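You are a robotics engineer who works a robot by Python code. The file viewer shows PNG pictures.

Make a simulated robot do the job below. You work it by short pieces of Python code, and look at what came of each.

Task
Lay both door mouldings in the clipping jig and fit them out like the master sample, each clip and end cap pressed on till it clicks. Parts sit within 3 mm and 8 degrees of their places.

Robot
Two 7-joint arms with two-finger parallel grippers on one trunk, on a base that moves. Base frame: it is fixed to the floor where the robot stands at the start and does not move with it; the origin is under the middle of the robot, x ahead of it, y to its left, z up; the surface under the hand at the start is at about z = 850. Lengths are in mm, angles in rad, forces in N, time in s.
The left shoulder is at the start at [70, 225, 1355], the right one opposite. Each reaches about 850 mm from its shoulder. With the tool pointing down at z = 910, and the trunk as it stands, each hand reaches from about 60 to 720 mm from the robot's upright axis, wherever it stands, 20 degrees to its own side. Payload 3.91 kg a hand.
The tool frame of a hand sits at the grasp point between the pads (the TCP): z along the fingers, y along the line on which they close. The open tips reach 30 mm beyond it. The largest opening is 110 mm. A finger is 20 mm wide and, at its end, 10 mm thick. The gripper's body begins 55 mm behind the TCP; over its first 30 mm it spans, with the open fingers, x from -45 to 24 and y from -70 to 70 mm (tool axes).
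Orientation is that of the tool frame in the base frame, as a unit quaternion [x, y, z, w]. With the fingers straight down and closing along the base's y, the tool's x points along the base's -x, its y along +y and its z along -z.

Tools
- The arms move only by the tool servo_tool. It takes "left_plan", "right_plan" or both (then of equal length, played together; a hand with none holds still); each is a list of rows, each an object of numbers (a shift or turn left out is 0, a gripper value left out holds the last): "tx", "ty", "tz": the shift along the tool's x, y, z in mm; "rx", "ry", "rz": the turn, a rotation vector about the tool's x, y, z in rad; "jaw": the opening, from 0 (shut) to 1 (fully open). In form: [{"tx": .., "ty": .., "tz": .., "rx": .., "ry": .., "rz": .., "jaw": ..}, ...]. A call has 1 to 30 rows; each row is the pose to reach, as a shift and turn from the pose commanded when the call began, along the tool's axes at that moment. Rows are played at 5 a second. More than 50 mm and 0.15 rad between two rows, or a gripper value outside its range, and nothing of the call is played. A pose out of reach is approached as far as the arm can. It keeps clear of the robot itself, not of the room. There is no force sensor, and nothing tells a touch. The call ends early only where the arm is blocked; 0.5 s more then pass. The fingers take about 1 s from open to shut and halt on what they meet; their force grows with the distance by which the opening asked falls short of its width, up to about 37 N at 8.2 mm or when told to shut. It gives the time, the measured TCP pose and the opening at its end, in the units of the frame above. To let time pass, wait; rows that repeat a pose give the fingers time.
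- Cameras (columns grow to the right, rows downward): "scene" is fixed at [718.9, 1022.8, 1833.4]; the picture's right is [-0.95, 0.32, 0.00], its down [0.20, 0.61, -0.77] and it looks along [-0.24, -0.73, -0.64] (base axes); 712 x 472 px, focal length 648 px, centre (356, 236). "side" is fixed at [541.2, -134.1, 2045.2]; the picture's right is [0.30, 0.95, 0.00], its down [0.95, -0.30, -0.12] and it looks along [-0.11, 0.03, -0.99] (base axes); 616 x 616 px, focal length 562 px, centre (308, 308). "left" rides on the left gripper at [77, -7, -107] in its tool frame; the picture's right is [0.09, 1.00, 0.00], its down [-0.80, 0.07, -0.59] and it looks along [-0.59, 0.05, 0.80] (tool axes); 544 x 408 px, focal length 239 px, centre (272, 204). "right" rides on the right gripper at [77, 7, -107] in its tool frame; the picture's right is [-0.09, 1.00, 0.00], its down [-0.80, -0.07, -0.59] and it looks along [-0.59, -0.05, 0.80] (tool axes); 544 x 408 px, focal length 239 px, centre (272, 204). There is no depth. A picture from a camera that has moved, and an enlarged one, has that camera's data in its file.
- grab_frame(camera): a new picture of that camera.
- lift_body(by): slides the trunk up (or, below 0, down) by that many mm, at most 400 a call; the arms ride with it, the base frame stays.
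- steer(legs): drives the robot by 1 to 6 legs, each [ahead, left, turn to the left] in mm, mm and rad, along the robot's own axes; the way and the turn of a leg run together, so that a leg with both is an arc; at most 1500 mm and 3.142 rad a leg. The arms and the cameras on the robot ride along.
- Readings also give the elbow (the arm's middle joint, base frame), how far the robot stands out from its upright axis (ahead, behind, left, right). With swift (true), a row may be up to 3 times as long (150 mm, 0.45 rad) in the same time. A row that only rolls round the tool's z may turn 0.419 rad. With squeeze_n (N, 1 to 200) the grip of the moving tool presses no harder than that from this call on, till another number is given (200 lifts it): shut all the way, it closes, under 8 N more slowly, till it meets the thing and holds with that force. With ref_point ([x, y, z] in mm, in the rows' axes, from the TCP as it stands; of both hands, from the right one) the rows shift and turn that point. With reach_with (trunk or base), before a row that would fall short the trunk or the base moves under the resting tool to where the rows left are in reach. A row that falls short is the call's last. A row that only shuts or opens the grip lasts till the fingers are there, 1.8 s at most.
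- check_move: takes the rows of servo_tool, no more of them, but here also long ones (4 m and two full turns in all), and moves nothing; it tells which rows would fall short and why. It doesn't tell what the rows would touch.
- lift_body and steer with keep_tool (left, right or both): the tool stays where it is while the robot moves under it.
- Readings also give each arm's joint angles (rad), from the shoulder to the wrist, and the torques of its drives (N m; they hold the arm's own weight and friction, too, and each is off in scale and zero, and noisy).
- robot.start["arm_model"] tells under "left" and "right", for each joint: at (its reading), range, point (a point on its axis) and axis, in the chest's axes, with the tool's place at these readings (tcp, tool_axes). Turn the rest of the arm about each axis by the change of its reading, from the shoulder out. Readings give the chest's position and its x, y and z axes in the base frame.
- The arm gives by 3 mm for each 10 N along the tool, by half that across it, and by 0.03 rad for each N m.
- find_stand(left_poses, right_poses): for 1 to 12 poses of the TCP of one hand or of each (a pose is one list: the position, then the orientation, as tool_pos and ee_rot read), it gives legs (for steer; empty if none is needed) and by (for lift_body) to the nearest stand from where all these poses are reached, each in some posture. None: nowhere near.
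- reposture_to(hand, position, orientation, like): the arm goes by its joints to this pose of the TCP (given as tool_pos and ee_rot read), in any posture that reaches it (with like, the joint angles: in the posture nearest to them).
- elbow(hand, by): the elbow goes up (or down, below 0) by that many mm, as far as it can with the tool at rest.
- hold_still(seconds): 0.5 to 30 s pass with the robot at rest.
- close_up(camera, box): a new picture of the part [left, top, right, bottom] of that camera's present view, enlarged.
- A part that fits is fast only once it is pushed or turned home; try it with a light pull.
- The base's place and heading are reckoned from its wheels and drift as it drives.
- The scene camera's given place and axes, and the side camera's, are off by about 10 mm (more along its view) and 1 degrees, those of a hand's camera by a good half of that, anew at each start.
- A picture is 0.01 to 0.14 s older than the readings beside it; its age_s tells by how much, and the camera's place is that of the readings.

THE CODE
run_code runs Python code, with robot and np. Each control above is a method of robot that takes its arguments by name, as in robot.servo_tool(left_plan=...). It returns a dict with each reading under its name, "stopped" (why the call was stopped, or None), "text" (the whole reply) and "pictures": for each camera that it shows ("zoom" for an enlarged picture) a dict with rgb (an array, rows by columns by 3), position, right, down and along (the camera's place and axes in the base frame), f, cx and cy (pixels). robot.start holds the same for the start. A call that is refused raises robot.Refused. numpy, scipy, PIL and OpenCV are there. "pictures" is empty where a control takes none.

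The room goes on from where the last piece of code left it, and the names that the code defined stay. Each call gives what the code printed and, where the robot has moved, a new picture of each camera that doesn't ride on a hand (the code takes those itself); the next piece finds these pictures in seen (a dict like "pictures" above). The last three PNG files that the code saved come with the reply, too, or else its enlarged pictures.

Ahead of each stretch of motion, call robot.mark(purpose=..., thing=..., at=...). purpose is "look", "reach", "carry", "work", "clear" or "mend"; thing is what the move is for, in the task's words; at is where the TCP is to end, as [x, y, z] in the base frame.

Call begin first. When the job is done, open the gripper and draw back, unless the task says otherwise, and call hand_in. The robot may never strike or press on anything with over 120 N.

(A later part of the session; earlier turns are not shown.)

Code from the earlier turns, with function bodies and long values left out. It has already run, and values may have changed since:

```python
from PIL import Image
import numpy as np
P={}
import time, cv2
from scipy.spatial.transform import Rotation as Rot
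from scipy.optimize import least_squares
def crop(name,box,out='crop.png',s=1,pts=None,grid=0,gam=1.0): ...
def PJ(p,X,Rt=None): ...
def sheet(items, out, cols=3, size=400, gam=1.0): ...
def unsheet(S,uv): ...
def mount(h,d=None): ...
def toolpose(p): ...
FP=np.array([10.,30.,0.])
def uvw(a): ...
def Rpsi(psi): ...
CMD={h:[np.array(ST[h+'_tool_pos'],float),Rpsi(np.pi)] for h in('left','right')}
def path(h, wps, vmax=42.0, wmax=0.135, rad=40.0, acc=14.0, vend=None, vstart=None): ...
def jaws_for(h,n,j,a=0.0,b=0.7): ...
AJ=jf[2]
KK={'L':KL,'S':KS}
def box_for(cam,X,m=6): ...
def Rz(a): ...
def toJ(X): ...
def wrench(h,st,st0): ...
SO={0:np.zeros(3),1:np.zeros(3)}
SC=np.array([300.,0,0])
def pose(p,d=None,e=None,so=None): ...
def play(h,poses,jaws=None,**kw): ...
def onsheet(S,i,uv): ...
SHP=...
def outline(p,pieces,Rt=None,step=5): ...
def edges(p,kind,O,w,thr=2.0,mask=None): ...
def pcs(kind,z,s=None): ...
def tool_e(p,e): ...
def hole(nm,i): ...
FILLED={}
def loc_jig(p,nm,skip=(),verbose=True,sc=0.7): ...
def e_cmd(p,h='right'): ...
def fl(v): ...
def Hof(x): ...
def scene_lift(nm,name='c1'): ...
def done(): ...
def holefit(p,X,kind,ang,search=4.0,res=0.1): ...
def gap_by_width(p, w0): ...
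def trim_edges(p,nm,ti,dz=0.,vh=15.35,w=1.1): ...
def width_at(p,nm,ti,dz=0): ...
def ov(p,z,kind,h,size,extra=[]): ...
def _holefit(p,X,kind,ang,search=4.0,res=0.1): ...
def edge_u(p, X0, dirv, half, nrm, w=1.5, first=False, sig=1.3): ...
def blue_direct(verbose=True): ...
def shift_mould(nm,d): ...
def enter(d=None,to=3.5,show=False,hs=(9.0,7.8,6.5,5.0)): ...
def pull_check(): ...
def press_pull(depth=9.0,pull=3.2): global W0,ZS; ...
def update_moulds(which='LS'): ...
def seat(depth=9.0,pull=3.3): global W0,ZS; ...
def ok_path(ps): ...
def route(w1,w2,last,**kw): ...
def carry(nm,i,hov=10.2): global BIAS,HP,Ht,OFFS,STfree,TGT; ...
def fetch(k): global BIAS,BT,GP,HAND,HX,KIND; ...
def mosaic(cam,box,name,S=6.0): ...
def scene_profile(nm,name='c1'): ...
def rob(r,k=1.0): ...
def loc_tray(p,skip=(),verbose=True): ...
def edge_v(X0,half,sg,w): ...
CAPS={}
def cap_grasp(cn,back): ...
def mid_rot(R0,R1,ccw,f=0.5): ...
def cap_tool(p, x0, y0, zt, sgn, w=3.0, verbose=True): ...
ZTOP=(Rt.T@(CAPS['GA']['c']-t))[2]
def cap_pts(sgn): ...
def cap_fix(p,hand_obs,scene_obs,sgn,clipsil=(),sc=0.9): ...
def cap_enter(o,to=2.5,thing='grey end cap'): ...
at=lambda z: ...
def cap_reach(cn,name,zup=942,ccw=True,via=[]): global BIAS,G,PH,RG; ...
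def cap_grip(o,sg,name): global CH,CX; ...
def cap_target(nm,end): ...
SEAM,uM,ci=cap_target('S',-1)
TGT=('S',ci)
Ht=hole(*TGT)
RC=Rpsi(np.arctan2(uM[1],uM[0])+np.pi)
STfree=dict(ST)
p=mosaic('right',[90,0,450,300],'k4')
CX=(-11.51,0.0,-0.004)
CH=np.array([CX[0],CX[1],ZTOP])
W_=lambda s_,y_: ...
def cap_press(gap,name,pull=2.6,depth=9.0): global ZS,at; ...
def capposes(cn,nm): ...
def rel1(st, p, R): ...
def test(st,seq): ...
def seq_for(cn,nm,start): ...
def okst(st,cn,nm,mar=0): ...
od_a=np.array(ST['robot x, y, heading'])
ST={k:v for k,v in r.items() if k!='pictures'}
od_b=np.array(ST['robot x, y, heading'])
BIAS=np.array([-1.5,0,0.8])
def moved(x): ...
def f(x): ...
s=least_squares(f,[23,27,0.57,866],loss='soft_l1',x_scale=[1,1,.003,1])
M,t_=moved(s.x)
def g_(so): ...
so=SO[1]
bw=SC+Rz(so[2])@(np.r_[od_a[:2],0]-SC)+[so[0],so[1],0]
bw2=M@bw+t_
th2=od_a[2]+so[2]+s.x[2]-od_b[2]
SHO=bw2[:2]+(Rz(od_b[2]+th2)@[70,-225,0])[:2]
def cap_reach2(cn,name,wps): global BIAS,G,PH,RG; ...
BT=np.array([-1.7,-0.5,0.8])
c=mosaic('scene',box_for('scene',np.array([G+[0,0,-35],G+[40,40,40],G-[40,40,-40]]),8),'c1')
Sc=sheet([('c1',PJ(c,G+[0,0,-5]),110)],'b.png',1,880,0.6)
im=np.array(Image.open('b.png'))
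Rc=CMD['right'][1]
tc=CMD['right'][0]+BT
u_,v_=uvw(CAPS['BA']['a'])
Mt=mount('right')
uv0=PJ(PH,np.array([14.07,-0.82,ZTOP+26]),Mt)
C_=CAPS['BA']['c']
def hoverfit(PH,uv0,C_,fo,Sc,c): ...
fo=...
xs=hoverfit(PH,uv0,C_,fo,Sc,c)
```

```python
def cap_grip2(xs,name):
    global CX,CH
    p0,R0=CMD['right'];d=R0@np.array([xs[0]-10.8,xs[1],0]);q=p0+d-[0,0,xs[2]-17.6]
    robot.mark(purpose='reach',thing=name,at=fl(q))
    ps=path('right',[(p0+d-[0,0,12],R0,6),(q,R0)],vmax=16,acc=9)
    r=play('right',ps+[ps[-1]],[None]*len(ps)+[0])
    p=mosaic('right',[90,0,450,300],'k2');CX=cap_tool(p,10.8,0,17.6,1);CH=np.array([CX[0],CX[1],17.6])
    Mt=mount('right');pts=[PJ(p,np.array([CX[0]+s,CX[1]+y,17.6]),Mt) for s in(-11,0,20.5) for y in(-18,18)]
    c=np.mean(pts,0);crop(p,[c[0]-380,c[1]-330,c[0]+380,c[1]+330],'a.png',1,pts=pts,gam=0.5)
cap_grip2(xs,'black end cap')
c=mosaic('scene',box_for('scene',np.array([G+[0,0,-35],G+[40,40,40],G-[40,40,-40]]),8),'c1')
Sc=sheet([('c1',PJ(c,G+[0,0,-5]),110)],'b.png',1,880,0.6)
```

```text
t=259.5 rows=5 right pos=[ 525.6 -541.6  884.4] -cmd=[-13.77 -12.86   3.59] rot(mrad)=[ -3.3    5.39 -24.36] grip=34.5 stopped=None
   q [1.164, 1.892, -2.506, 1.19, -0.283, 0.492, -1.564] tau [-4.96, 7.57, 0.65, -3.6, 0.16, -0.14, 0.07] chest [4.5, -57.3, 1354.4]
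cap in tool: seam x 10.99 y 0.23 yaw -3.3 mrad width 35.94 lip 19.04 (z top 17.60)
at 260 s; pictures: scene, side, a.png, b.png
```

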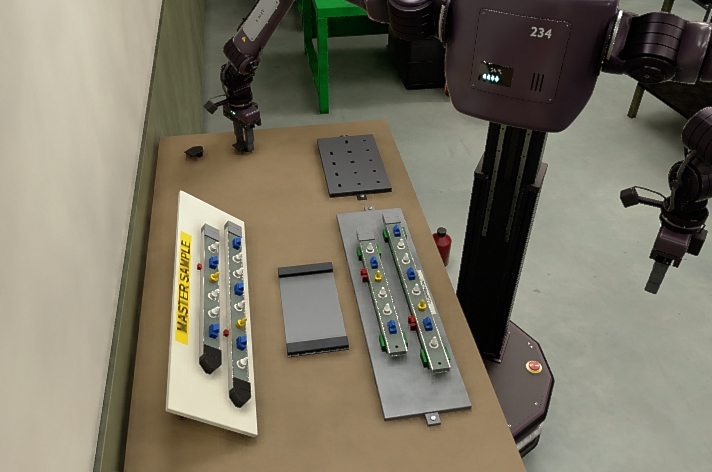

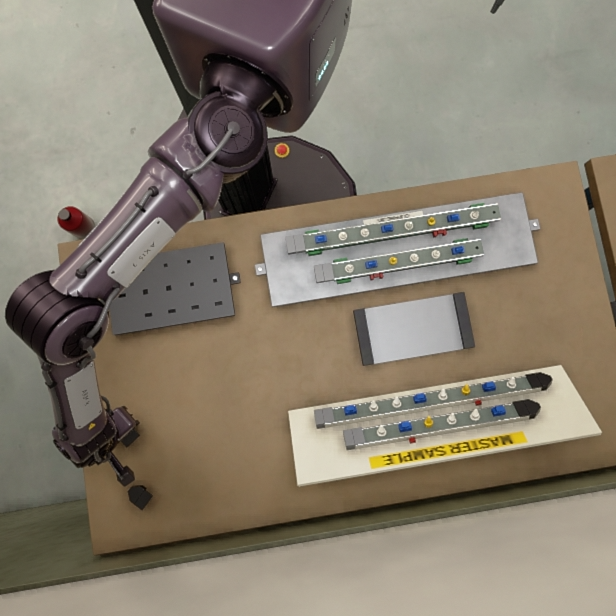

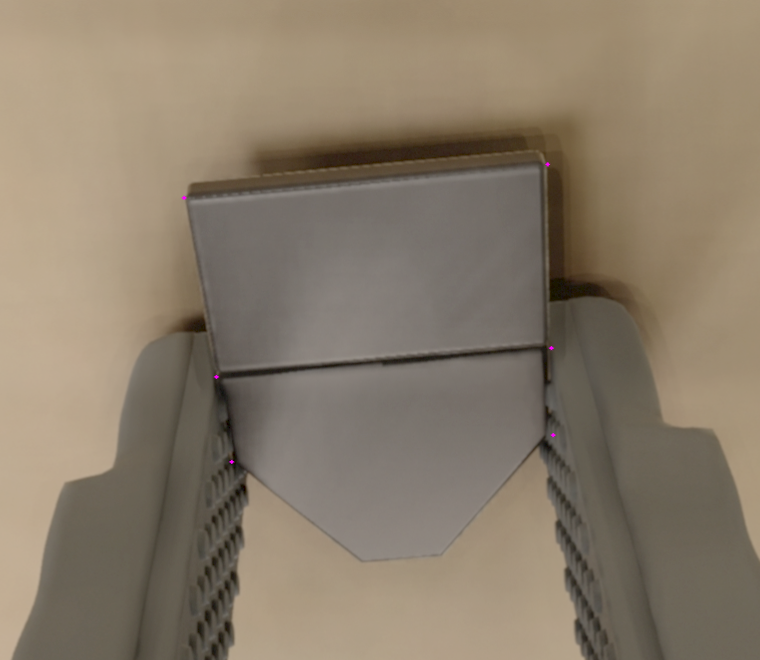

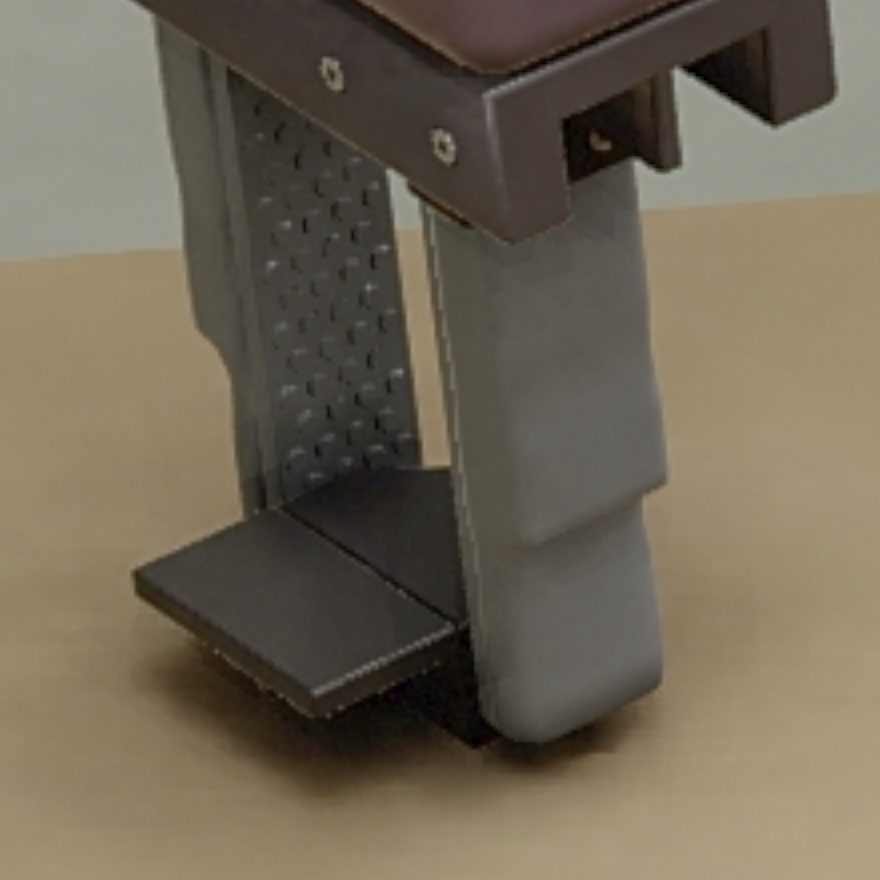

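```python
update_moulds()
def cap_carry(nm,name):
    global SEAM,uM,ci,TGT,Ht,RC,STfree,p,c,Sc
    SEAM,uM,ci=cap_target(nm,1);TGT=(nm,ci);Ht=hole(*TGT)
    RC=Rpsi(np.arctan2(uM[1],uM[0])+np.pi)
    q=SEAM-RC@CH+2.0*uM+[0,0,11]-BIAS;p0,R0=CMD['right']
    ps=path('right',[(np.r_[p0[:2],935],R0,28),(np.r_[q[:2]+np.array([75,-300]),966],None,120),(np.r_[q[:2]+4*uM[:2],966],RC,20),(q,RC)],vmax=46,acc=11)
    print(len(ps),q,np.round([toJ(p_[0]) for p_ in ps[-14:]],0))
    assert len(ps)<=30
    robot.mark(purpose='carry',thing=name,at=fl(q-[0,0,11]))
    r=play('right',ps);STfree=dict(ST)
    p=mosaic('right',[90,0,450,300],'k4');print(cap_tool(p,CX[0],CX[1],CH[2],1))
    c=mosaic('scene',box_for('scene',np.array([SEAM-uM*50,SEAM+uM*40,SEAM+[0,0,-30],SEAM+[0,0,30]]),18),'c1')
    Sc=sheet([('c1',PJ(c,SEAM+[0,0,7]),120)],'a.png',1,840,0.55)
    crop(p,[0,0,2200,1800],'b.png',0.6,gam=0.7)
BIAS=np.array([-1.3,-0.2,0.5])
cap_carry('L','black end cap')
```

```text
L shift [-0.02 -0.02 -0.03] max res 0.05 2 now along 0.44, ends across -0.38 0.23
S shift [-0.05 -0.08 -0.08] max res 0.06 2 now along -0.53, ends across -0.54 0.02
26 [338.32 371.97 918.82] [[-196.  170.  958.]
 [-153.  154.  961.]
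 [-110.  139.  963.]
 [ -67.  123.  964.]
 [ -24.  106.  965.]
 [  19.   90.  966.]
 [  61.   73.  966.]
 [ 104.   56.  966.]
 [ 146.   39.  966.]
 [ 189.   22.  966.]
 [ 226.    7.  965.]
 [ 236.    2.  943.]
 [ 235.    2.  925.]
 [ 234.    2.  919.]]
t=265.9 rows=26 right pos=[346.8 365.  916.6] -cmd=[ 8.48 -6.97 -2.22] rot(mrad)=[ -3.22  -5.44 -24.1 ] grip=34.5 stopped=None
   q [1.37, -0.117, -1.937, 0.792, -1.187, 0.087, 1.97] tau [17.97, -1.38, 4.24, -0.21, 0.05, -0.05, 0.09] chest [3.5, -50.6, 1354.1]
cap in tool: seam x 11.15 y 0.19 yaw -8.9 mrad width 35.76 lip 19.32 (z top 17.60)
(np.float64(11.150000000000007), np.float64(0.1899999999999995), np.float64(-0.008888888888888898))
at 266 s; pictures: scene, side, a.png, b.png
```

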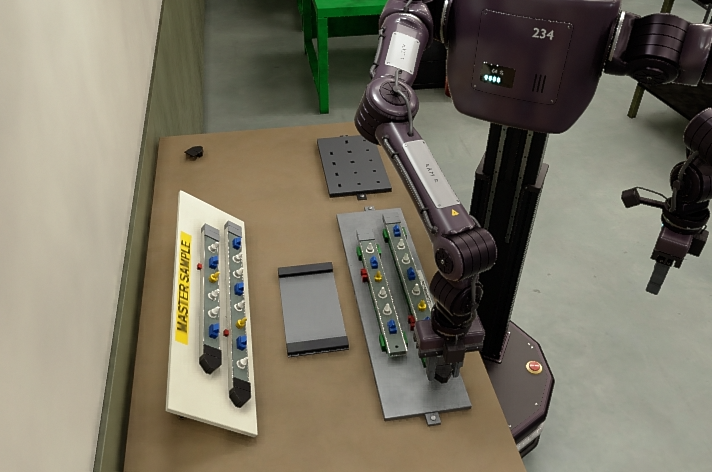

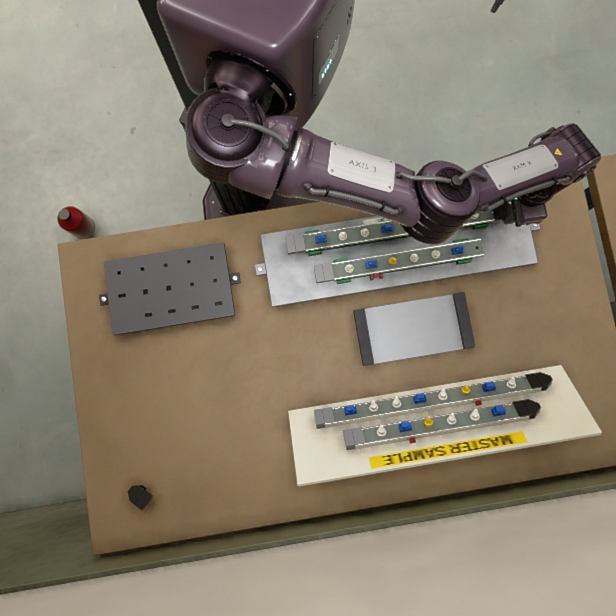

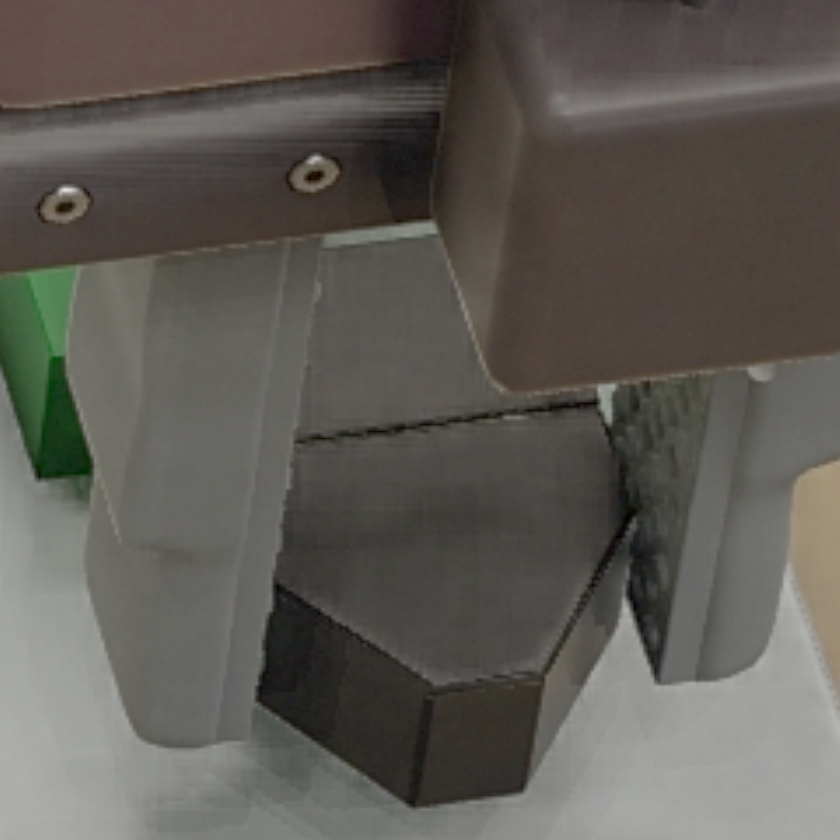

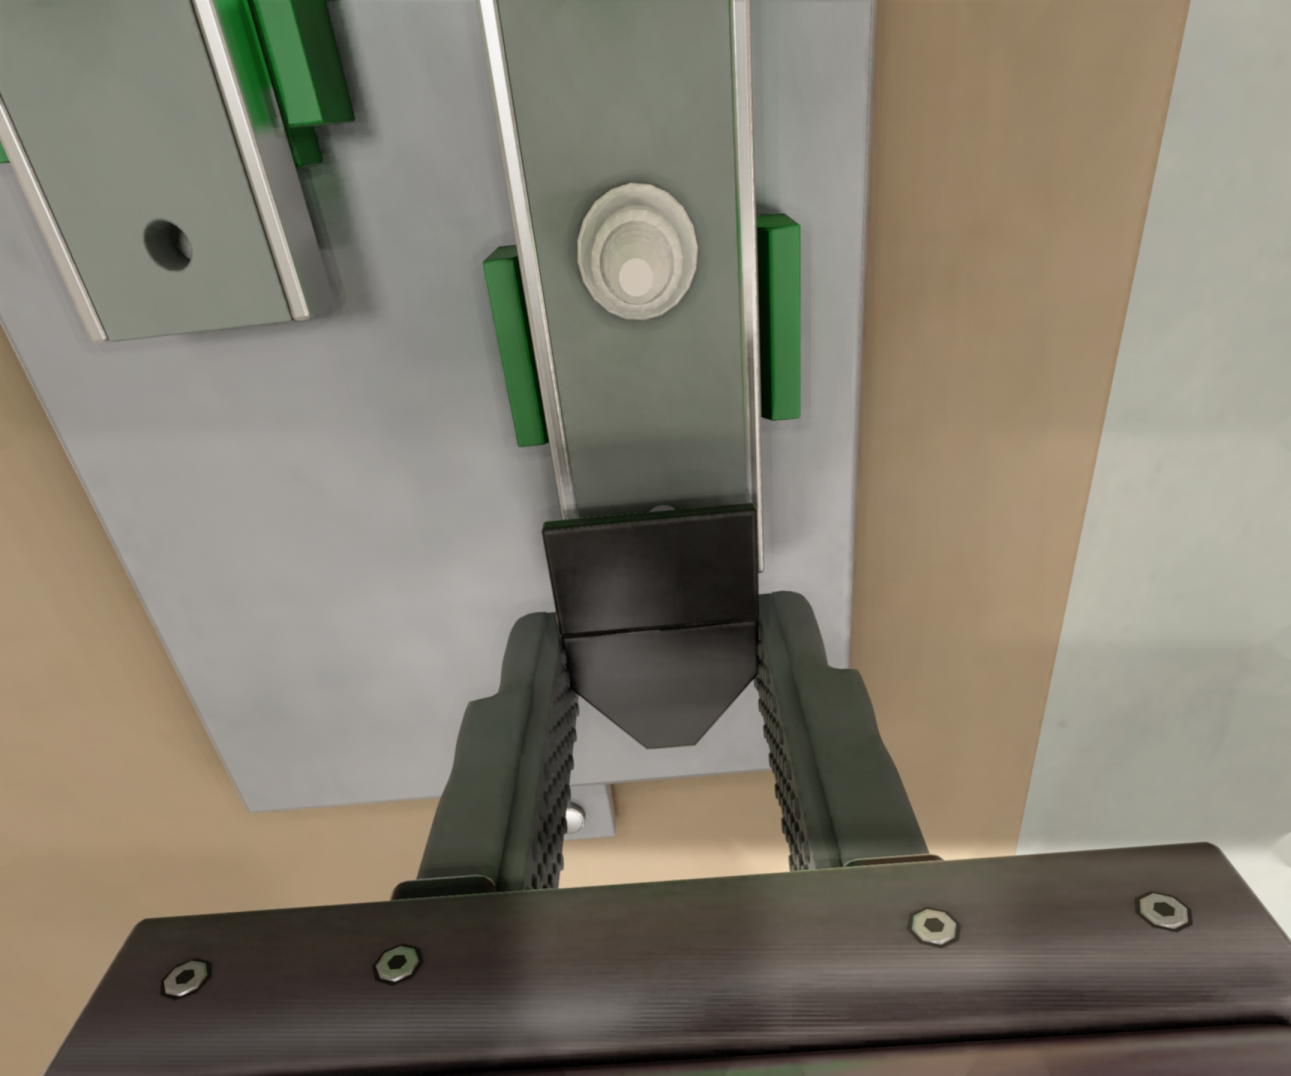

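```python
CX=(11.08,0.2,-0.005);CH=np.array([CX[0],CX[1],17.6])
Mt=mount('right')
def ontool(p,uv,z):
    R_,t_=Mt;d=R_@np.array([(uv[0]-p['cx'])/p['f'],(uv[1]-p['cy'])/p['f'],1]);return t_+d*(z-t_[2])/d[2]
S7=sheet([('k4',np.array([1090,1040.]),240)],'a.png',1,960,0.45)
print(onsheet(S7,0,PJ(p,CH,Mt)),ontool(p,PJ(p,CH,Mt),17.6))
Rt,t=loc_jig(p,'L',skip=[TGT],sc=2.5)
cp=cap_pts(1);peg=t+Rt@cp(12.6,0,3);d=peg-Ht;print('peg',d@uM,d@np.array([uM[1],-uM[0],0]),d[2])
for s_,y_ in [(-27,-5),(-27,5),(-11,18),(-11,-18),(0,18)]: print(s_,y_,onsheet(Sc,0,PJ(c,t+Rt@cp(s_,y_))))
```

```text
[499.31 497.73] [11.08  0.2  17.6 ]
jig fix ['S7:0.0'] [] other [ 0.   -0.05] e [-0.78  3.18  0.3 ] [1.15 0.5  1.63] true-cmd [ 0.69 -0.37 -0.58] [-2.59 -1.74 -8.27]
peg 1.972318409072322 1.804546821236575 10.776494175899415
-27 -5 [430.28 678.43]
-27 5 [544.21 664.45]
-11 18 [642.26 496.57]
-11 -18 [236.12 545.82]
0 18 [608.67 395.39]
at 266 s; pictures: a.png
```

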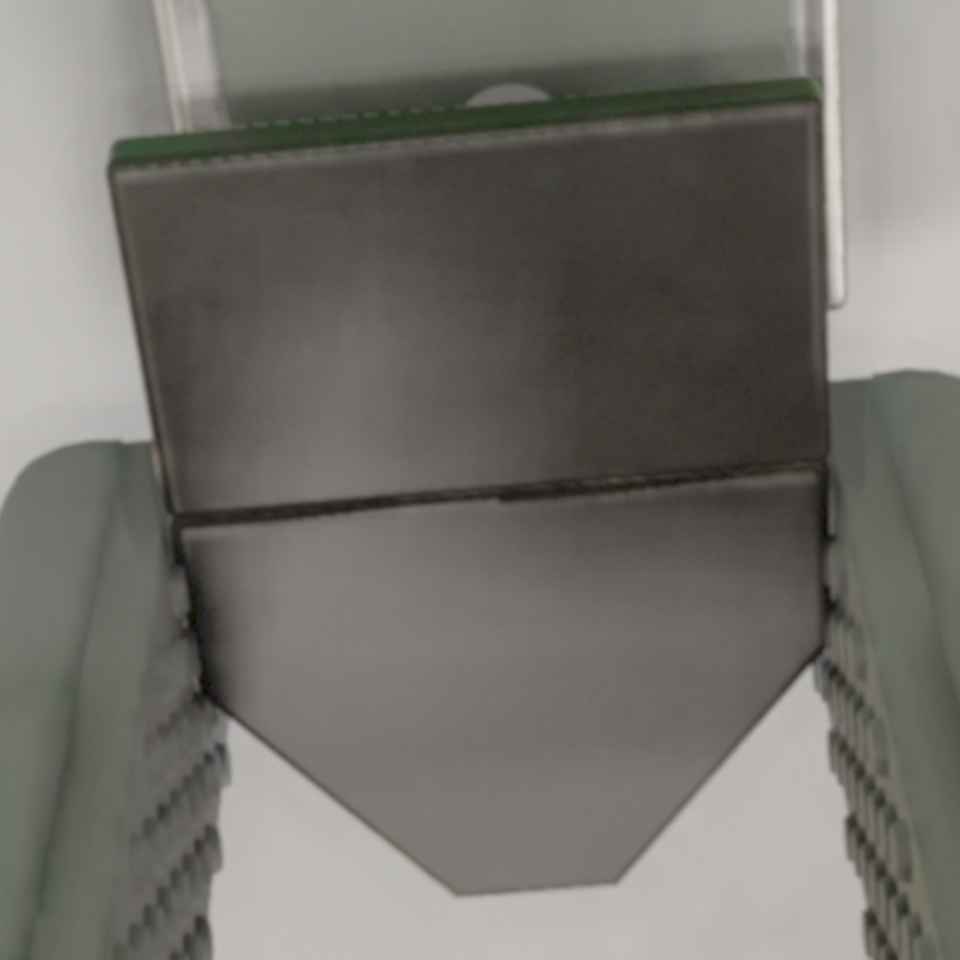

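```python
for uv in[(456,895),(620,881),(203,690),(824,650),(113,168),(820,100),(174,520),(827,463)]:
    X=ontool(p,unsheet(S7,uv)[1],17.7)-CH;print(uv,X)
pc=pcs('w',FILLED[('L',8)]);O=outline(p,pc,step=8);O2,F=edges(p,'w',O,14);print(len(O),len(O2))
q=PJ(p,hole('L',8)+[0,0,8]);crop(p,[q[0]-300,q[1]-250,q[0]+300,q[1]+250],'a.png',1.5,pts=O[:,4:6],gam=0.8)
print(SHP['w'],toJ(FILLED[('L',8)][:3]),toJ(hole('L',8)))
```

```text
(456, 895) [-26.49  -4.9    0.1 ]
(620, 881) [-26.42   4.82   0.1 ]
(203, 690) [-10.68 -17.61   0.1 ]
(824, 650) [-11.45  17.12   0.1 ]
(113, 168) [ 20.4  -17.44   0.1 ]
(820, 100) [20.56 17.58  0.1 ]
(174, 520) [  0.29 -17.53   0.1 ]
(827, 463) [ 0.34 17.52  0.1 ]
83 83
[ 8.79  2.29  6.38 11.07  3.72 19.72  2.   23.3 ] [165.44   0.16 886.92] [165.44   0.16 886.92]
at 266 s; pictures: a.png
```

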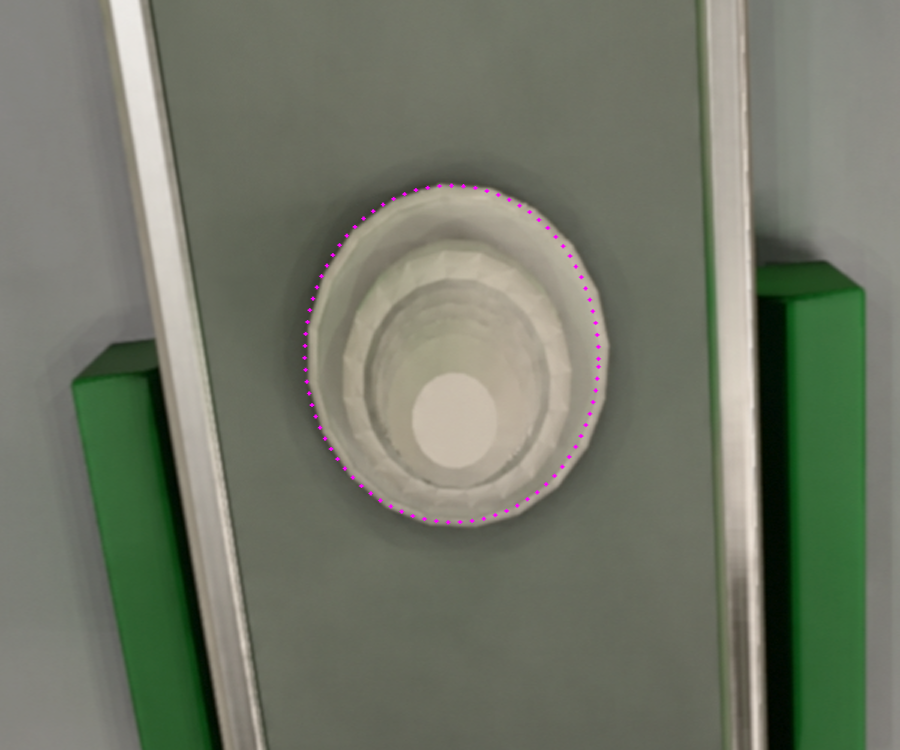

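```python
h=holefit(p,hole('S',7),'c',AJ,3)
O2,F=edges(p,'w',outline(p,pc,step=8),14)
so=[((-26.5,-4.9,0.1),(431,686)),((-26.5,4.9,0.1),(541,676)),((-11,17.8,0.1),(634,515)),((0.1,17.7,0.2),(598,403))]
o,YAW=cap_fix(p,[(hole('S',7),h['uv'],1.0)],[(q_,unsheet(Sc,uv)[1]) for q_,uv in so],1,clipsil=[(pc,O2,F)],sc=3)
Tt,tt=toolpose(p)
im=crop(p,[600,200,1600,1200],None,1.0,gam=0.6)
v=np.array([uM[1],-uM[0],0])
def dots(im,pts,off,s=1,col=(255,0,255)):
    for q in pts: cv2.circle(im,(int(((q[0]-off[0])*s-.5)*16),int(((q[1]-off[1])*s-.5)*16)),18,col,-1,cv2.LINE_AA,4)
dots(im,PJ(p,np.array([Ht+3.3*(np.cos(a)*uM+np.sin(a)*v) for a in np.linspace(0,6.28,20)])),[600,200])
dots(im,PJ(p,np.array([Ht+s_*uM+y_*v+[0,0,0.6] for s_ in np.arange(-58,13,5) for y_ in(-15.35,15.35,-17.5,17.5)])),[600,200])
dots(im,outline(p,pc,step=12)[:,4:6],[600,200]);Image.fromarray(im).save('a.png')
```

```text
res [-0.2 -0.  -1.9  0.6 -1.2 -1.3  1.2 -2.3  1.5  2.8] dz in hand 0.46 true-cmd [ 0.89 -0.42 -1.49] [-3.09 -2.23 -6.19]
PEG along 2.25 across 2.08 lip height 9.42 yaw -11.2 lip pitch 2.7
at 266 s; pictures: a.png
```

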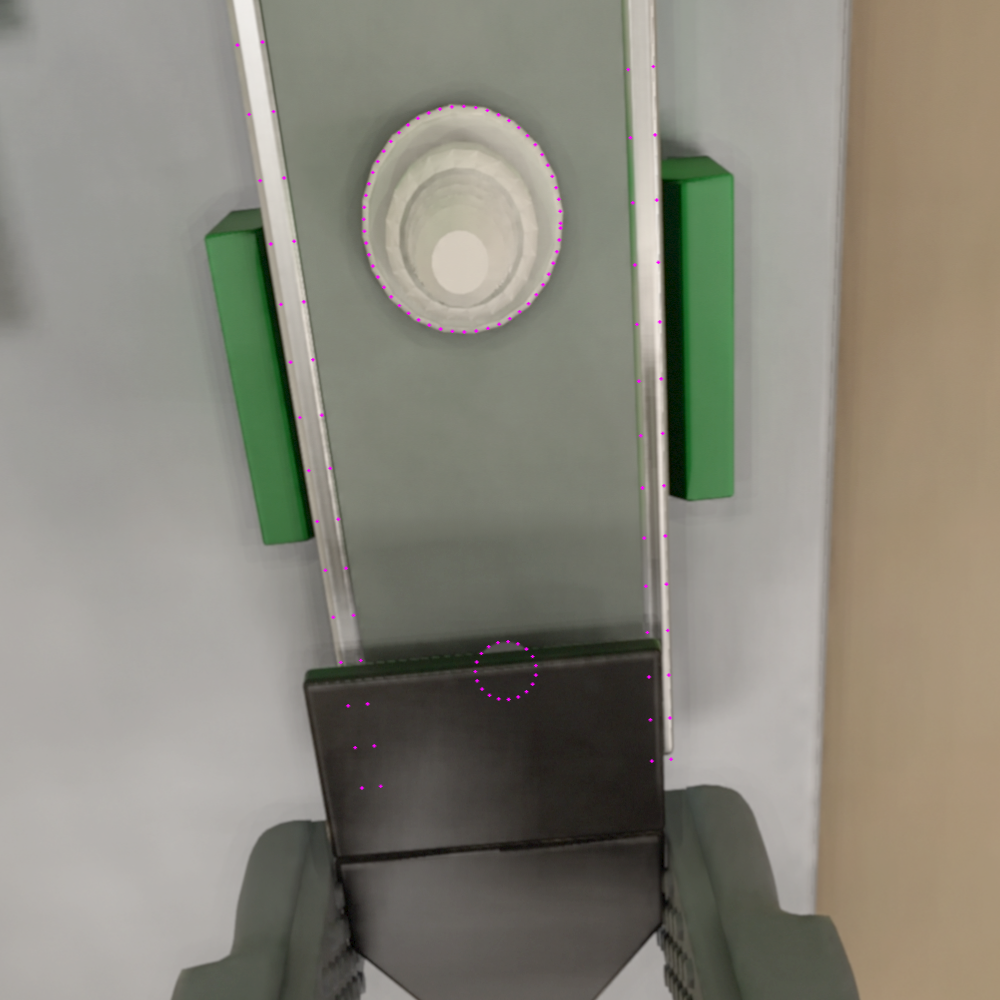

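```python
def cap_shift(o,yaw,to,name):
    p0,R0=CMD['right'];v=np.array([uM[1],-uM[0],0]);d=-o[0]*uM-o[1]*v+[0,0,to-o[2]]
    pg=R0@cap_pts(1)(12.6,0,3);R1=Rz(-yaw)@R0;q=p0+d+pg-Rz(-yaw)@pg
    robot.mark(purpose='carry',thing=name,at=fl(q-[0,0,to-0.85]))
    return play('right',[(p0+0.65*(q-p0),R1),(q,R1)])
def cap_meas(nm,ci_clip,extra=[],so=[],sc=1.0):
    global p,c
    ob=[]
    for m,i in extra:
        h=holefit(p,hole(m,i),'c',AJ,4)
        if h and h['rms']<0.08: ob.append((hole(m,i),h['uv'],1.0))
    cs=[]
    for m,i in ci_clip:
        kd=KK[m][i];pc=pcs(kd,FILLED[(m,i)]);O2,F=edges(p,kd,outline(p,pc,step=8),14);cs.append((pc,O2,F))
    return cap_fix(p,ob,[(q_,unsheet(Sc,uv)[1]) for q_,uv in so],1,clipsil=cs,sc=sc)
BIAS=tt-CMD['right'][0]
r=cap_shift(o,YAW,9.0,'black end cap');STfree=dict(ST)
p=mosaic('right',[90,0,450,300],'k4');p['e']=e_cmd(p)
c=mosaic('scene',box_for('scene',np.array([SEAM-uM*50,SEAM+uM*40,SEAM+[0,0,-30],SEAM+[0,0,30]]),18),'c1')
Sc=sheet([('c1',PJ(c,SEAM+[0,0,7]),120)],'a.png',1,840,0.55)
for _ in range(2): o,YAW=cap_meas('L',[('L',8)],[('S',7)],sc=0.6)
Tt,tt=toolpose(p);cp=cap_pts(1)
for q_,uv in so: print(q_,onsheet(Sc,0,PJ(c,tt+Tt@cp(*q_))))
```

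```text
t=266.4 rows=2 right pos=[343.5 362.9 916.6] -cmd=[ 7.82 -7.18 -1.8 ] rot(mrad)=[ -4.51  -3.96 -22.5 ] grip=34.5 stopped=None
   q [1.37, -0.11, -1.937, 0.81, -1.187, 0.082, 1.967] tau [18.5, -0.94, 4.13, -0.1, -0.05, -0.01, 0.02] chest [3.5, -50.5, 1354.1]
res [-0.1  0.1] dz in hand 0.00 true-cmd [ 1.3  -0.37 -1.41] [-3.84 -2.85 -3.66]
PEG along -0.20 across 0.47 lip height 9.56 yaw 2.5 lip pitch 3.4
res [-0.1  0.1] dz in hand 0.00 true-cmd [ 1.31 -0.36 -1.42] [-3.83 -2.86 -3.67]
PEG along -0.20 across 0.48 lip height 9.54 yaw 2.5 lip pitch 3.4
(-26.5, -4.9, 0.1) [443.96 660.76]
(-26.5, 4.9, 0.1) [554.8  645.74]
(-11, 17.8, 0.1) [649.49 481.76]
(0.1, 17.7, 0.2) [612.47 381.05]
at 266 s; pictures: scene, side, a.png
```

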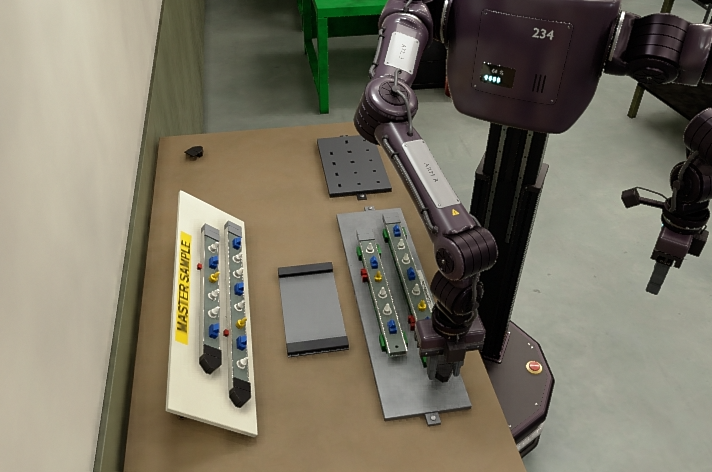

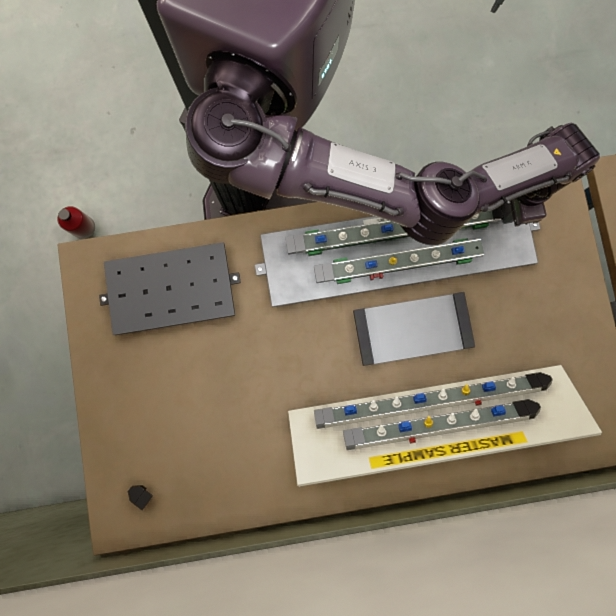

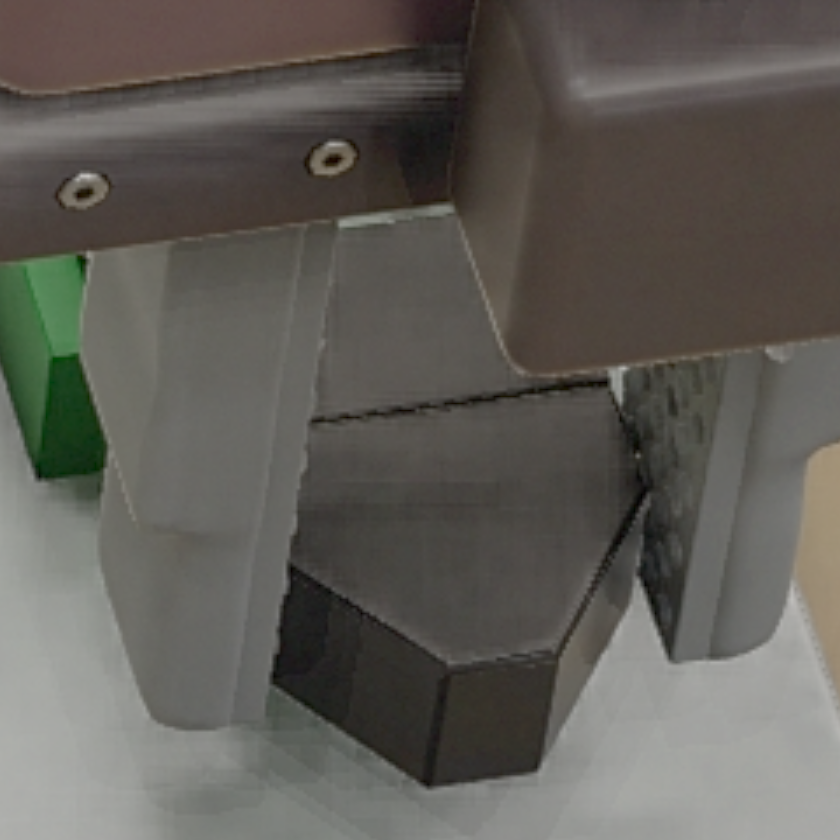

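```python
def cap_lower(o,to,name):
    p0,R0=CMD['right'];v=np.array([uM[1],-uM[0],0]);d=-o[0]*uM-o[1]*v;h=o[2]
    robot.mark(purpose='work',thing=name,at=fl(p0+d-[0,0,h-0.85]))
    r=play('right',[(p0+d+[0,0,z-h],R0) for z in(7.6,5.0,to)]);print('F',wrench('right',ST,STfree)[0])
cap_lower([-0.05,0.45,9.1],2.6,'black end cap')
p=mosaic('right',[90,0,450,300],'k5');p['e']=e_cmd(p)
c=mosaic('scene',box_for('scene',np.array([SEAM-uM*50,SEAM+uM*40,SEAM+[0,0,-30],SEAM+[0,0,30]]),18),'c1')
for _ in range(2): o,YAW=cap_meas('L',[('L',8)],[('S',7)],sc=0.8)
print(cap_tool(p,CX[0],CX[1],17.6,1))
Sc=sheet([('c1',PJ(c,SEAM+[0,0,7]),120),('k5',np.array([1090,1000.]),280)],'a.png',2,720,0.55)
Tt,tt=toolpose(p);cp=cap_pts(1)
for q_,uv in so: print(q_,onsheet(Sc,0,PJ(c,tt+Tt@cp(*q_))))
```

```text
t=267.2 rows=3 right pos=[343.4 362.8 910.5] -cmd=[ 8.16 -7.4  -1.4 ] rot(mrad)=[ -7.33  -3.77 -22.5 ] grip=34.5 stopped=None
   q [1.358, -0.12, -1.944, 0.787, -1.178, 0.084, 1.958] tau [18.26, -0.91, 3.88, -0.16, 0.14, -0.27, 0.04] chest [3.3, -50.5, 1354.1]
F [ 0.07 -0.05  1.19  0.    0.34  0.02]
res [-0.1 -0.5] dz in hand 0.00 true-cmd [ 1.64 -0.34 -1.14] [-6.68 -1.25 -6.45]
PEG along -0.14 across 0.26 lip height 3.40 yaw -0.3 lip pitch 6.4
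res [-0.1 -0.5] dz in hand 0.00 true-cmd [ 1.65 -0.34 -1.16] [-6.68 -1.28 -6.43]
PEG along -0.14 across 0.27 lip height 3.38 yaw -0.2 lip pitch 6.4
cap in tool: seam x 11.14 y 0.15 yaw -8.9 mrad width 35.62 lip 19.34 (z top 17.60)
(np.float64(11.140000000000002), np.float64(0.15000000000000036), np.float64(-0.008888888888888898))
(-26.5, -4.9, 0.1) [375.61 605.53]
(-26.5, 4.9, 0.1) [470.37 592.81]
(-11, 17.8, 0.1) [551.89 452.13]
(0.1, 17.7, 0.2) [520.62 365.57]
at 267 s; pictures: scene, side, a.png
```

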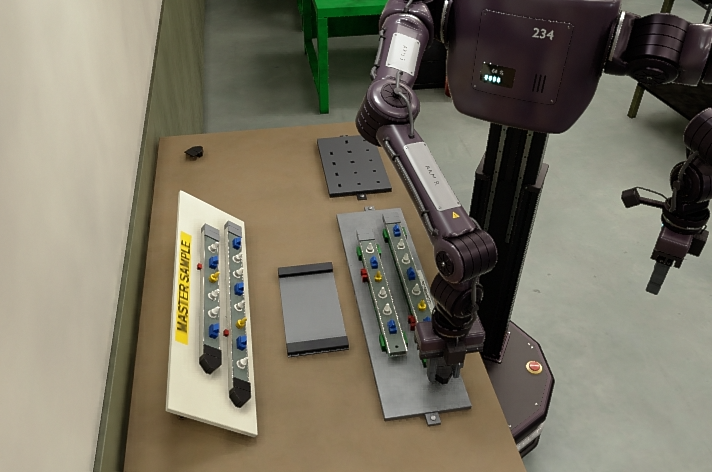

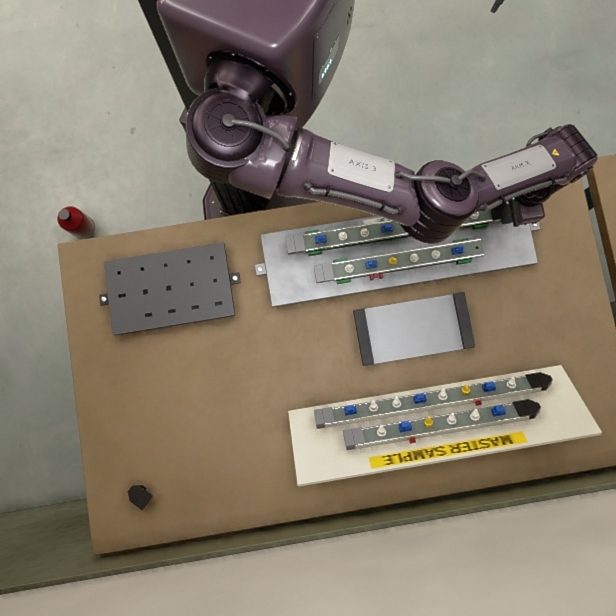

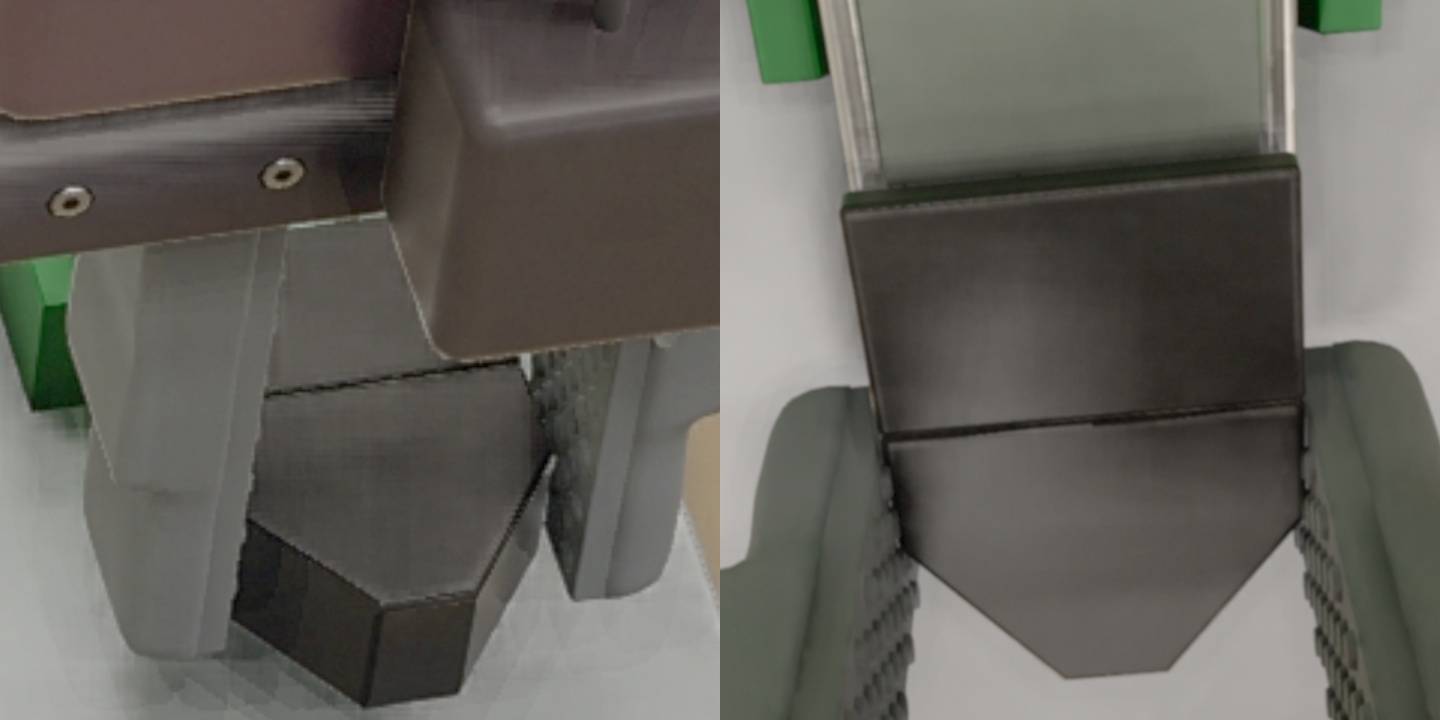

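```python
p0,R0=CMD['right'];ZS=p0[2]-2.6;at=lambda z:(np.r_[p0[:2],ZS+z],R0)
robot.mark(purpose='work',thing='black end cap',at=fl(at(0)[0]))
r=play('right',[at(-0.5),at(-4),at(-6.2)]);print('F',wrench('right',ST,STfree)[0])
scene_lift('L');scene_profile('L')
p=mosaic('right',[90,0,450,300],'k6');p['e']=e_cmd(p)+[0,0,6,0,0,0]
_b=BIAS.copy();BIAS=_b+[0,0,6]
for _ in range(2): o,YAW=cap_meas('L',[('L',8)],[('S',7)],sc=1.5)
BIAS=_b
print(cap_tool(p,CX[0],CX[1],17.6,1))
c=mosaic('scene',box_for('scene',np.array([SEAM-uM*50,SEAM+uM*40,SEAM+[0,0,-30],SEAM+[0,0,30]]),18),'c2')
Sc=sheet([('c2',PJ(c,SEAM+[0,0,7]),120),('k6',np.array([1090,1000.]),280)],'a.png',2,720,0.55)
v=np.array([uM[1],-uM[0],0])
for s_,y_ in[(26.5,4.9),(26.5,-4.9),(11,-17.8),(0,-17.7)]: print(onsheet(Sc,0,PJ(c,SEAM+s_*uM+y_*v)))
```

```text
t=268.1 rows=3 right pos=[344.2 361.8 907.7] -cmd=[ 8.96 -8.4   4.6 ] rot(mrad)=[ -3.01  -2.64 -22.5 ] grip=34.5 stopped=None
   q [1.347, -0.133, -1.948, 0.757, -1.173, 0.091, 1.944] tau [12.16, -0.64, 1.35, -0.38, 0.39, -0.45, -0.01] chest [3.2, -54.1, 1355.0]
F [-7.32 -4.91 17.99  1.35 -1.14 -0.02]
scene: holes rose []
scene: seated clips rose [(1, 0.46, 56), (2, 1.14, 54), (3, 1.01, 57), (4, 0.31, 60), (5, 1.02, 61), (6, 0.57, 60)]
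res [-0.1 -0.5] dz in hand 0.00 true-cmd [ 1.42 -0.29  5.63] [-2.5  -0.4  -6.49]
PEG along -0.04 across 0.01 lip height 1.27 yaw -0.3 lip pitch 2.4
res [-0.2 -0.5] dz in hand 0.00 true-cmd [ 1.43 -0.29  5.61] [-2.5  -0.43 -6.44]
PEG along -0.04 across 0.01 lip height 1.25 yaw -0.2 lip pitch 2.4
cap in tool: seam x 11.15 y 0.15 yaw -7.8 mrad width 35.62 lip 19.36 (z top 17.60)
(np.float64(11.150000000000002), np.float64(0.15000000000000036), np.float64(-0.00777777777777781))
[376.41 619.9 ]
[471.07 607.02]
[552.36 466.78]
[521.41 380.83]
at 268 s; pictures: scene, side, a.png
```

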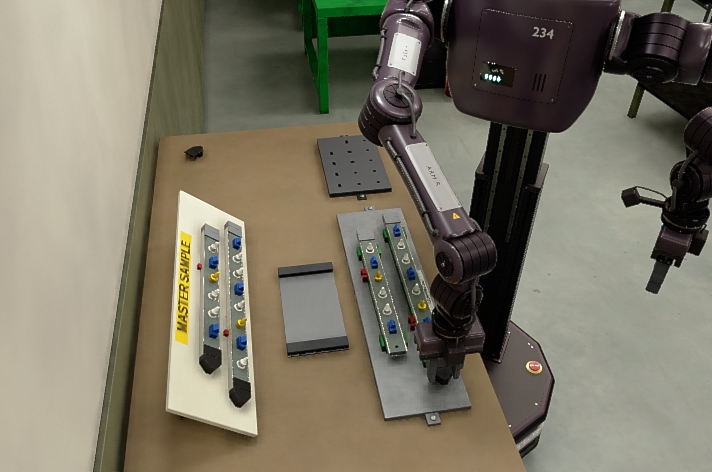

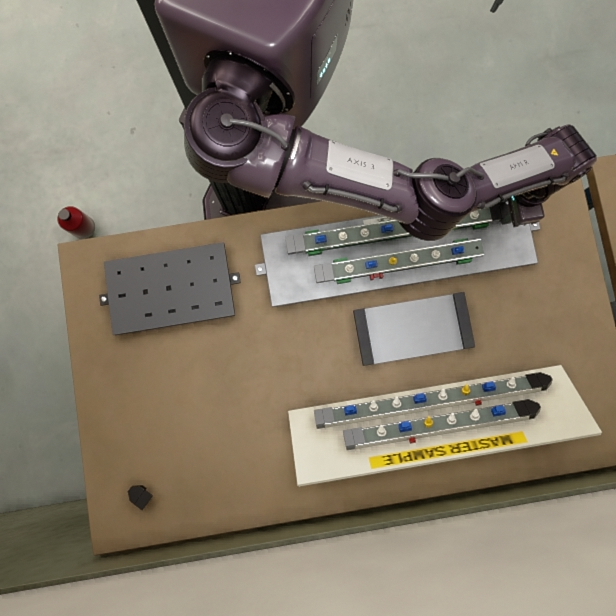

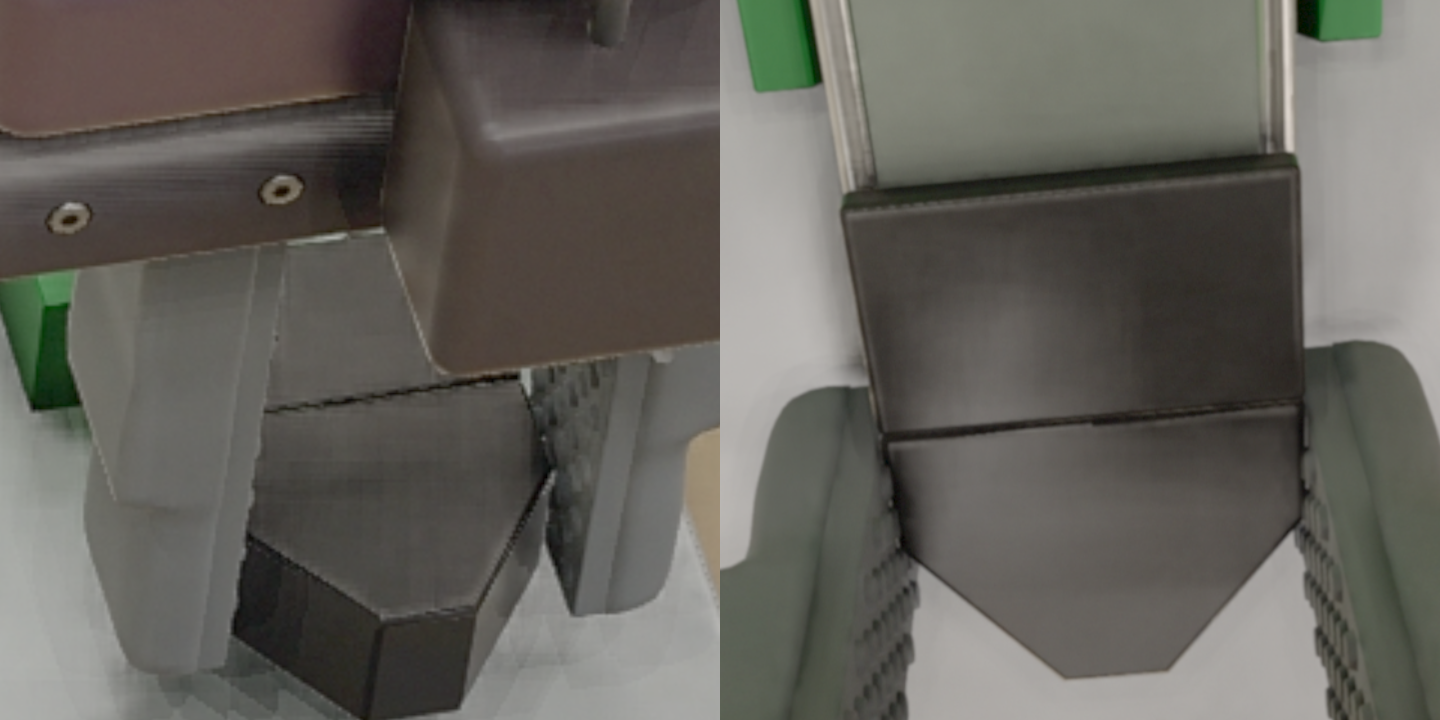

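```python
r=play('right',[at(-8),at(-3),at(1.5),at(3.2)]);print('F',wrench('right',ST,STfree)[0])
scene_lift('L');scene_profile('L')
p=mosaic('right',[90,0,450,300],'k7');p['e']=e_cmd(p)
print(cap_tool(p,CX[0],CX[1],17.6,1))
c=mosaic('scene',box_for('scene',np.array([SEAM-uM*50,SEAM+uM*40,SEAM+[0,0,-30],SEAM+[0,0,30]]),18),'c3')
Sc=sheet([('c3',PJ(c,SEAM+[0,0,7]),120),('k7',np.array([1090,1000.]),280)],'a.png',2,720,0.55)
def clip_px(p,key):
    kd=KK[key[0]][key[1]];pc=pcs(kd,FILLED[key]);O2,F=edges(p,kd,outline(p,pc,step=8),14);return O2,F
Sx=sheet([(n,np.array([1060,420.]),200) for n in('k5','k6','k7')],'b.png',3,480,0.8)
for n in('k5','k6','k7'):
    q_=P[n];g_=q_['rgb'][270:570,930:1190].astype(float).mean(2);m_=g_>(np.median(g_[:15])+22)
    from scipy.ndimage import label,binary_fill_holes
    lb,_=label(binary_fill_holes(m_));k_=lb==lb[150,130];yy,xx=np.nonzero(k_);print(n,'clip centre %.2f %.2f size %.2f'%(xx.mean(),yy.mean(),np.sqrt(k_.sum())))
```

```text
t=269.0 rows=4 right pos=[344.4 362.2 907.8] -cmd=[ 9.16 -8.   -4.7 ] rot(mrad)=[ -3.01  -2.64 -22.5 ] grip=34.5 stopped=None
   q [1.353, -0.117, -1.937, 0.789, -1.175, 0.075, 1.957] tau [20.77, -0.68, 4.88, -0.67, 0.22, -0.38, 0.07] chest [5.8, -51.1, 1353.6]
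F [-0.34  0.6  -3.92 -0.15  0.4   0.05]
scene: holes rose []
scene: seated clips rose [(1, 0.09, 55), (2, 0.69, 54), (3, 0.62, 56), (4, -0.07, 60), (5, 0.61, 60), (6, 0.1, 61)]
cap in tool: seam x 11.16 y 0.16 yaw -8.9 mrad width 35.60 lip 19.38 (z top 17.60)
(np.float64(11.160000000000002), np.float64(0.16000000000000014), np.float64(-0.008888888888888898))
k5 clip centre 118.42 186.19 size 192.30
k6 clip centre 114.17 207.30 size 148.18
k7 clip centre 114.81 188.63 size 194.28
at 269 s; pictures: scene, side, a.png, b.png
```

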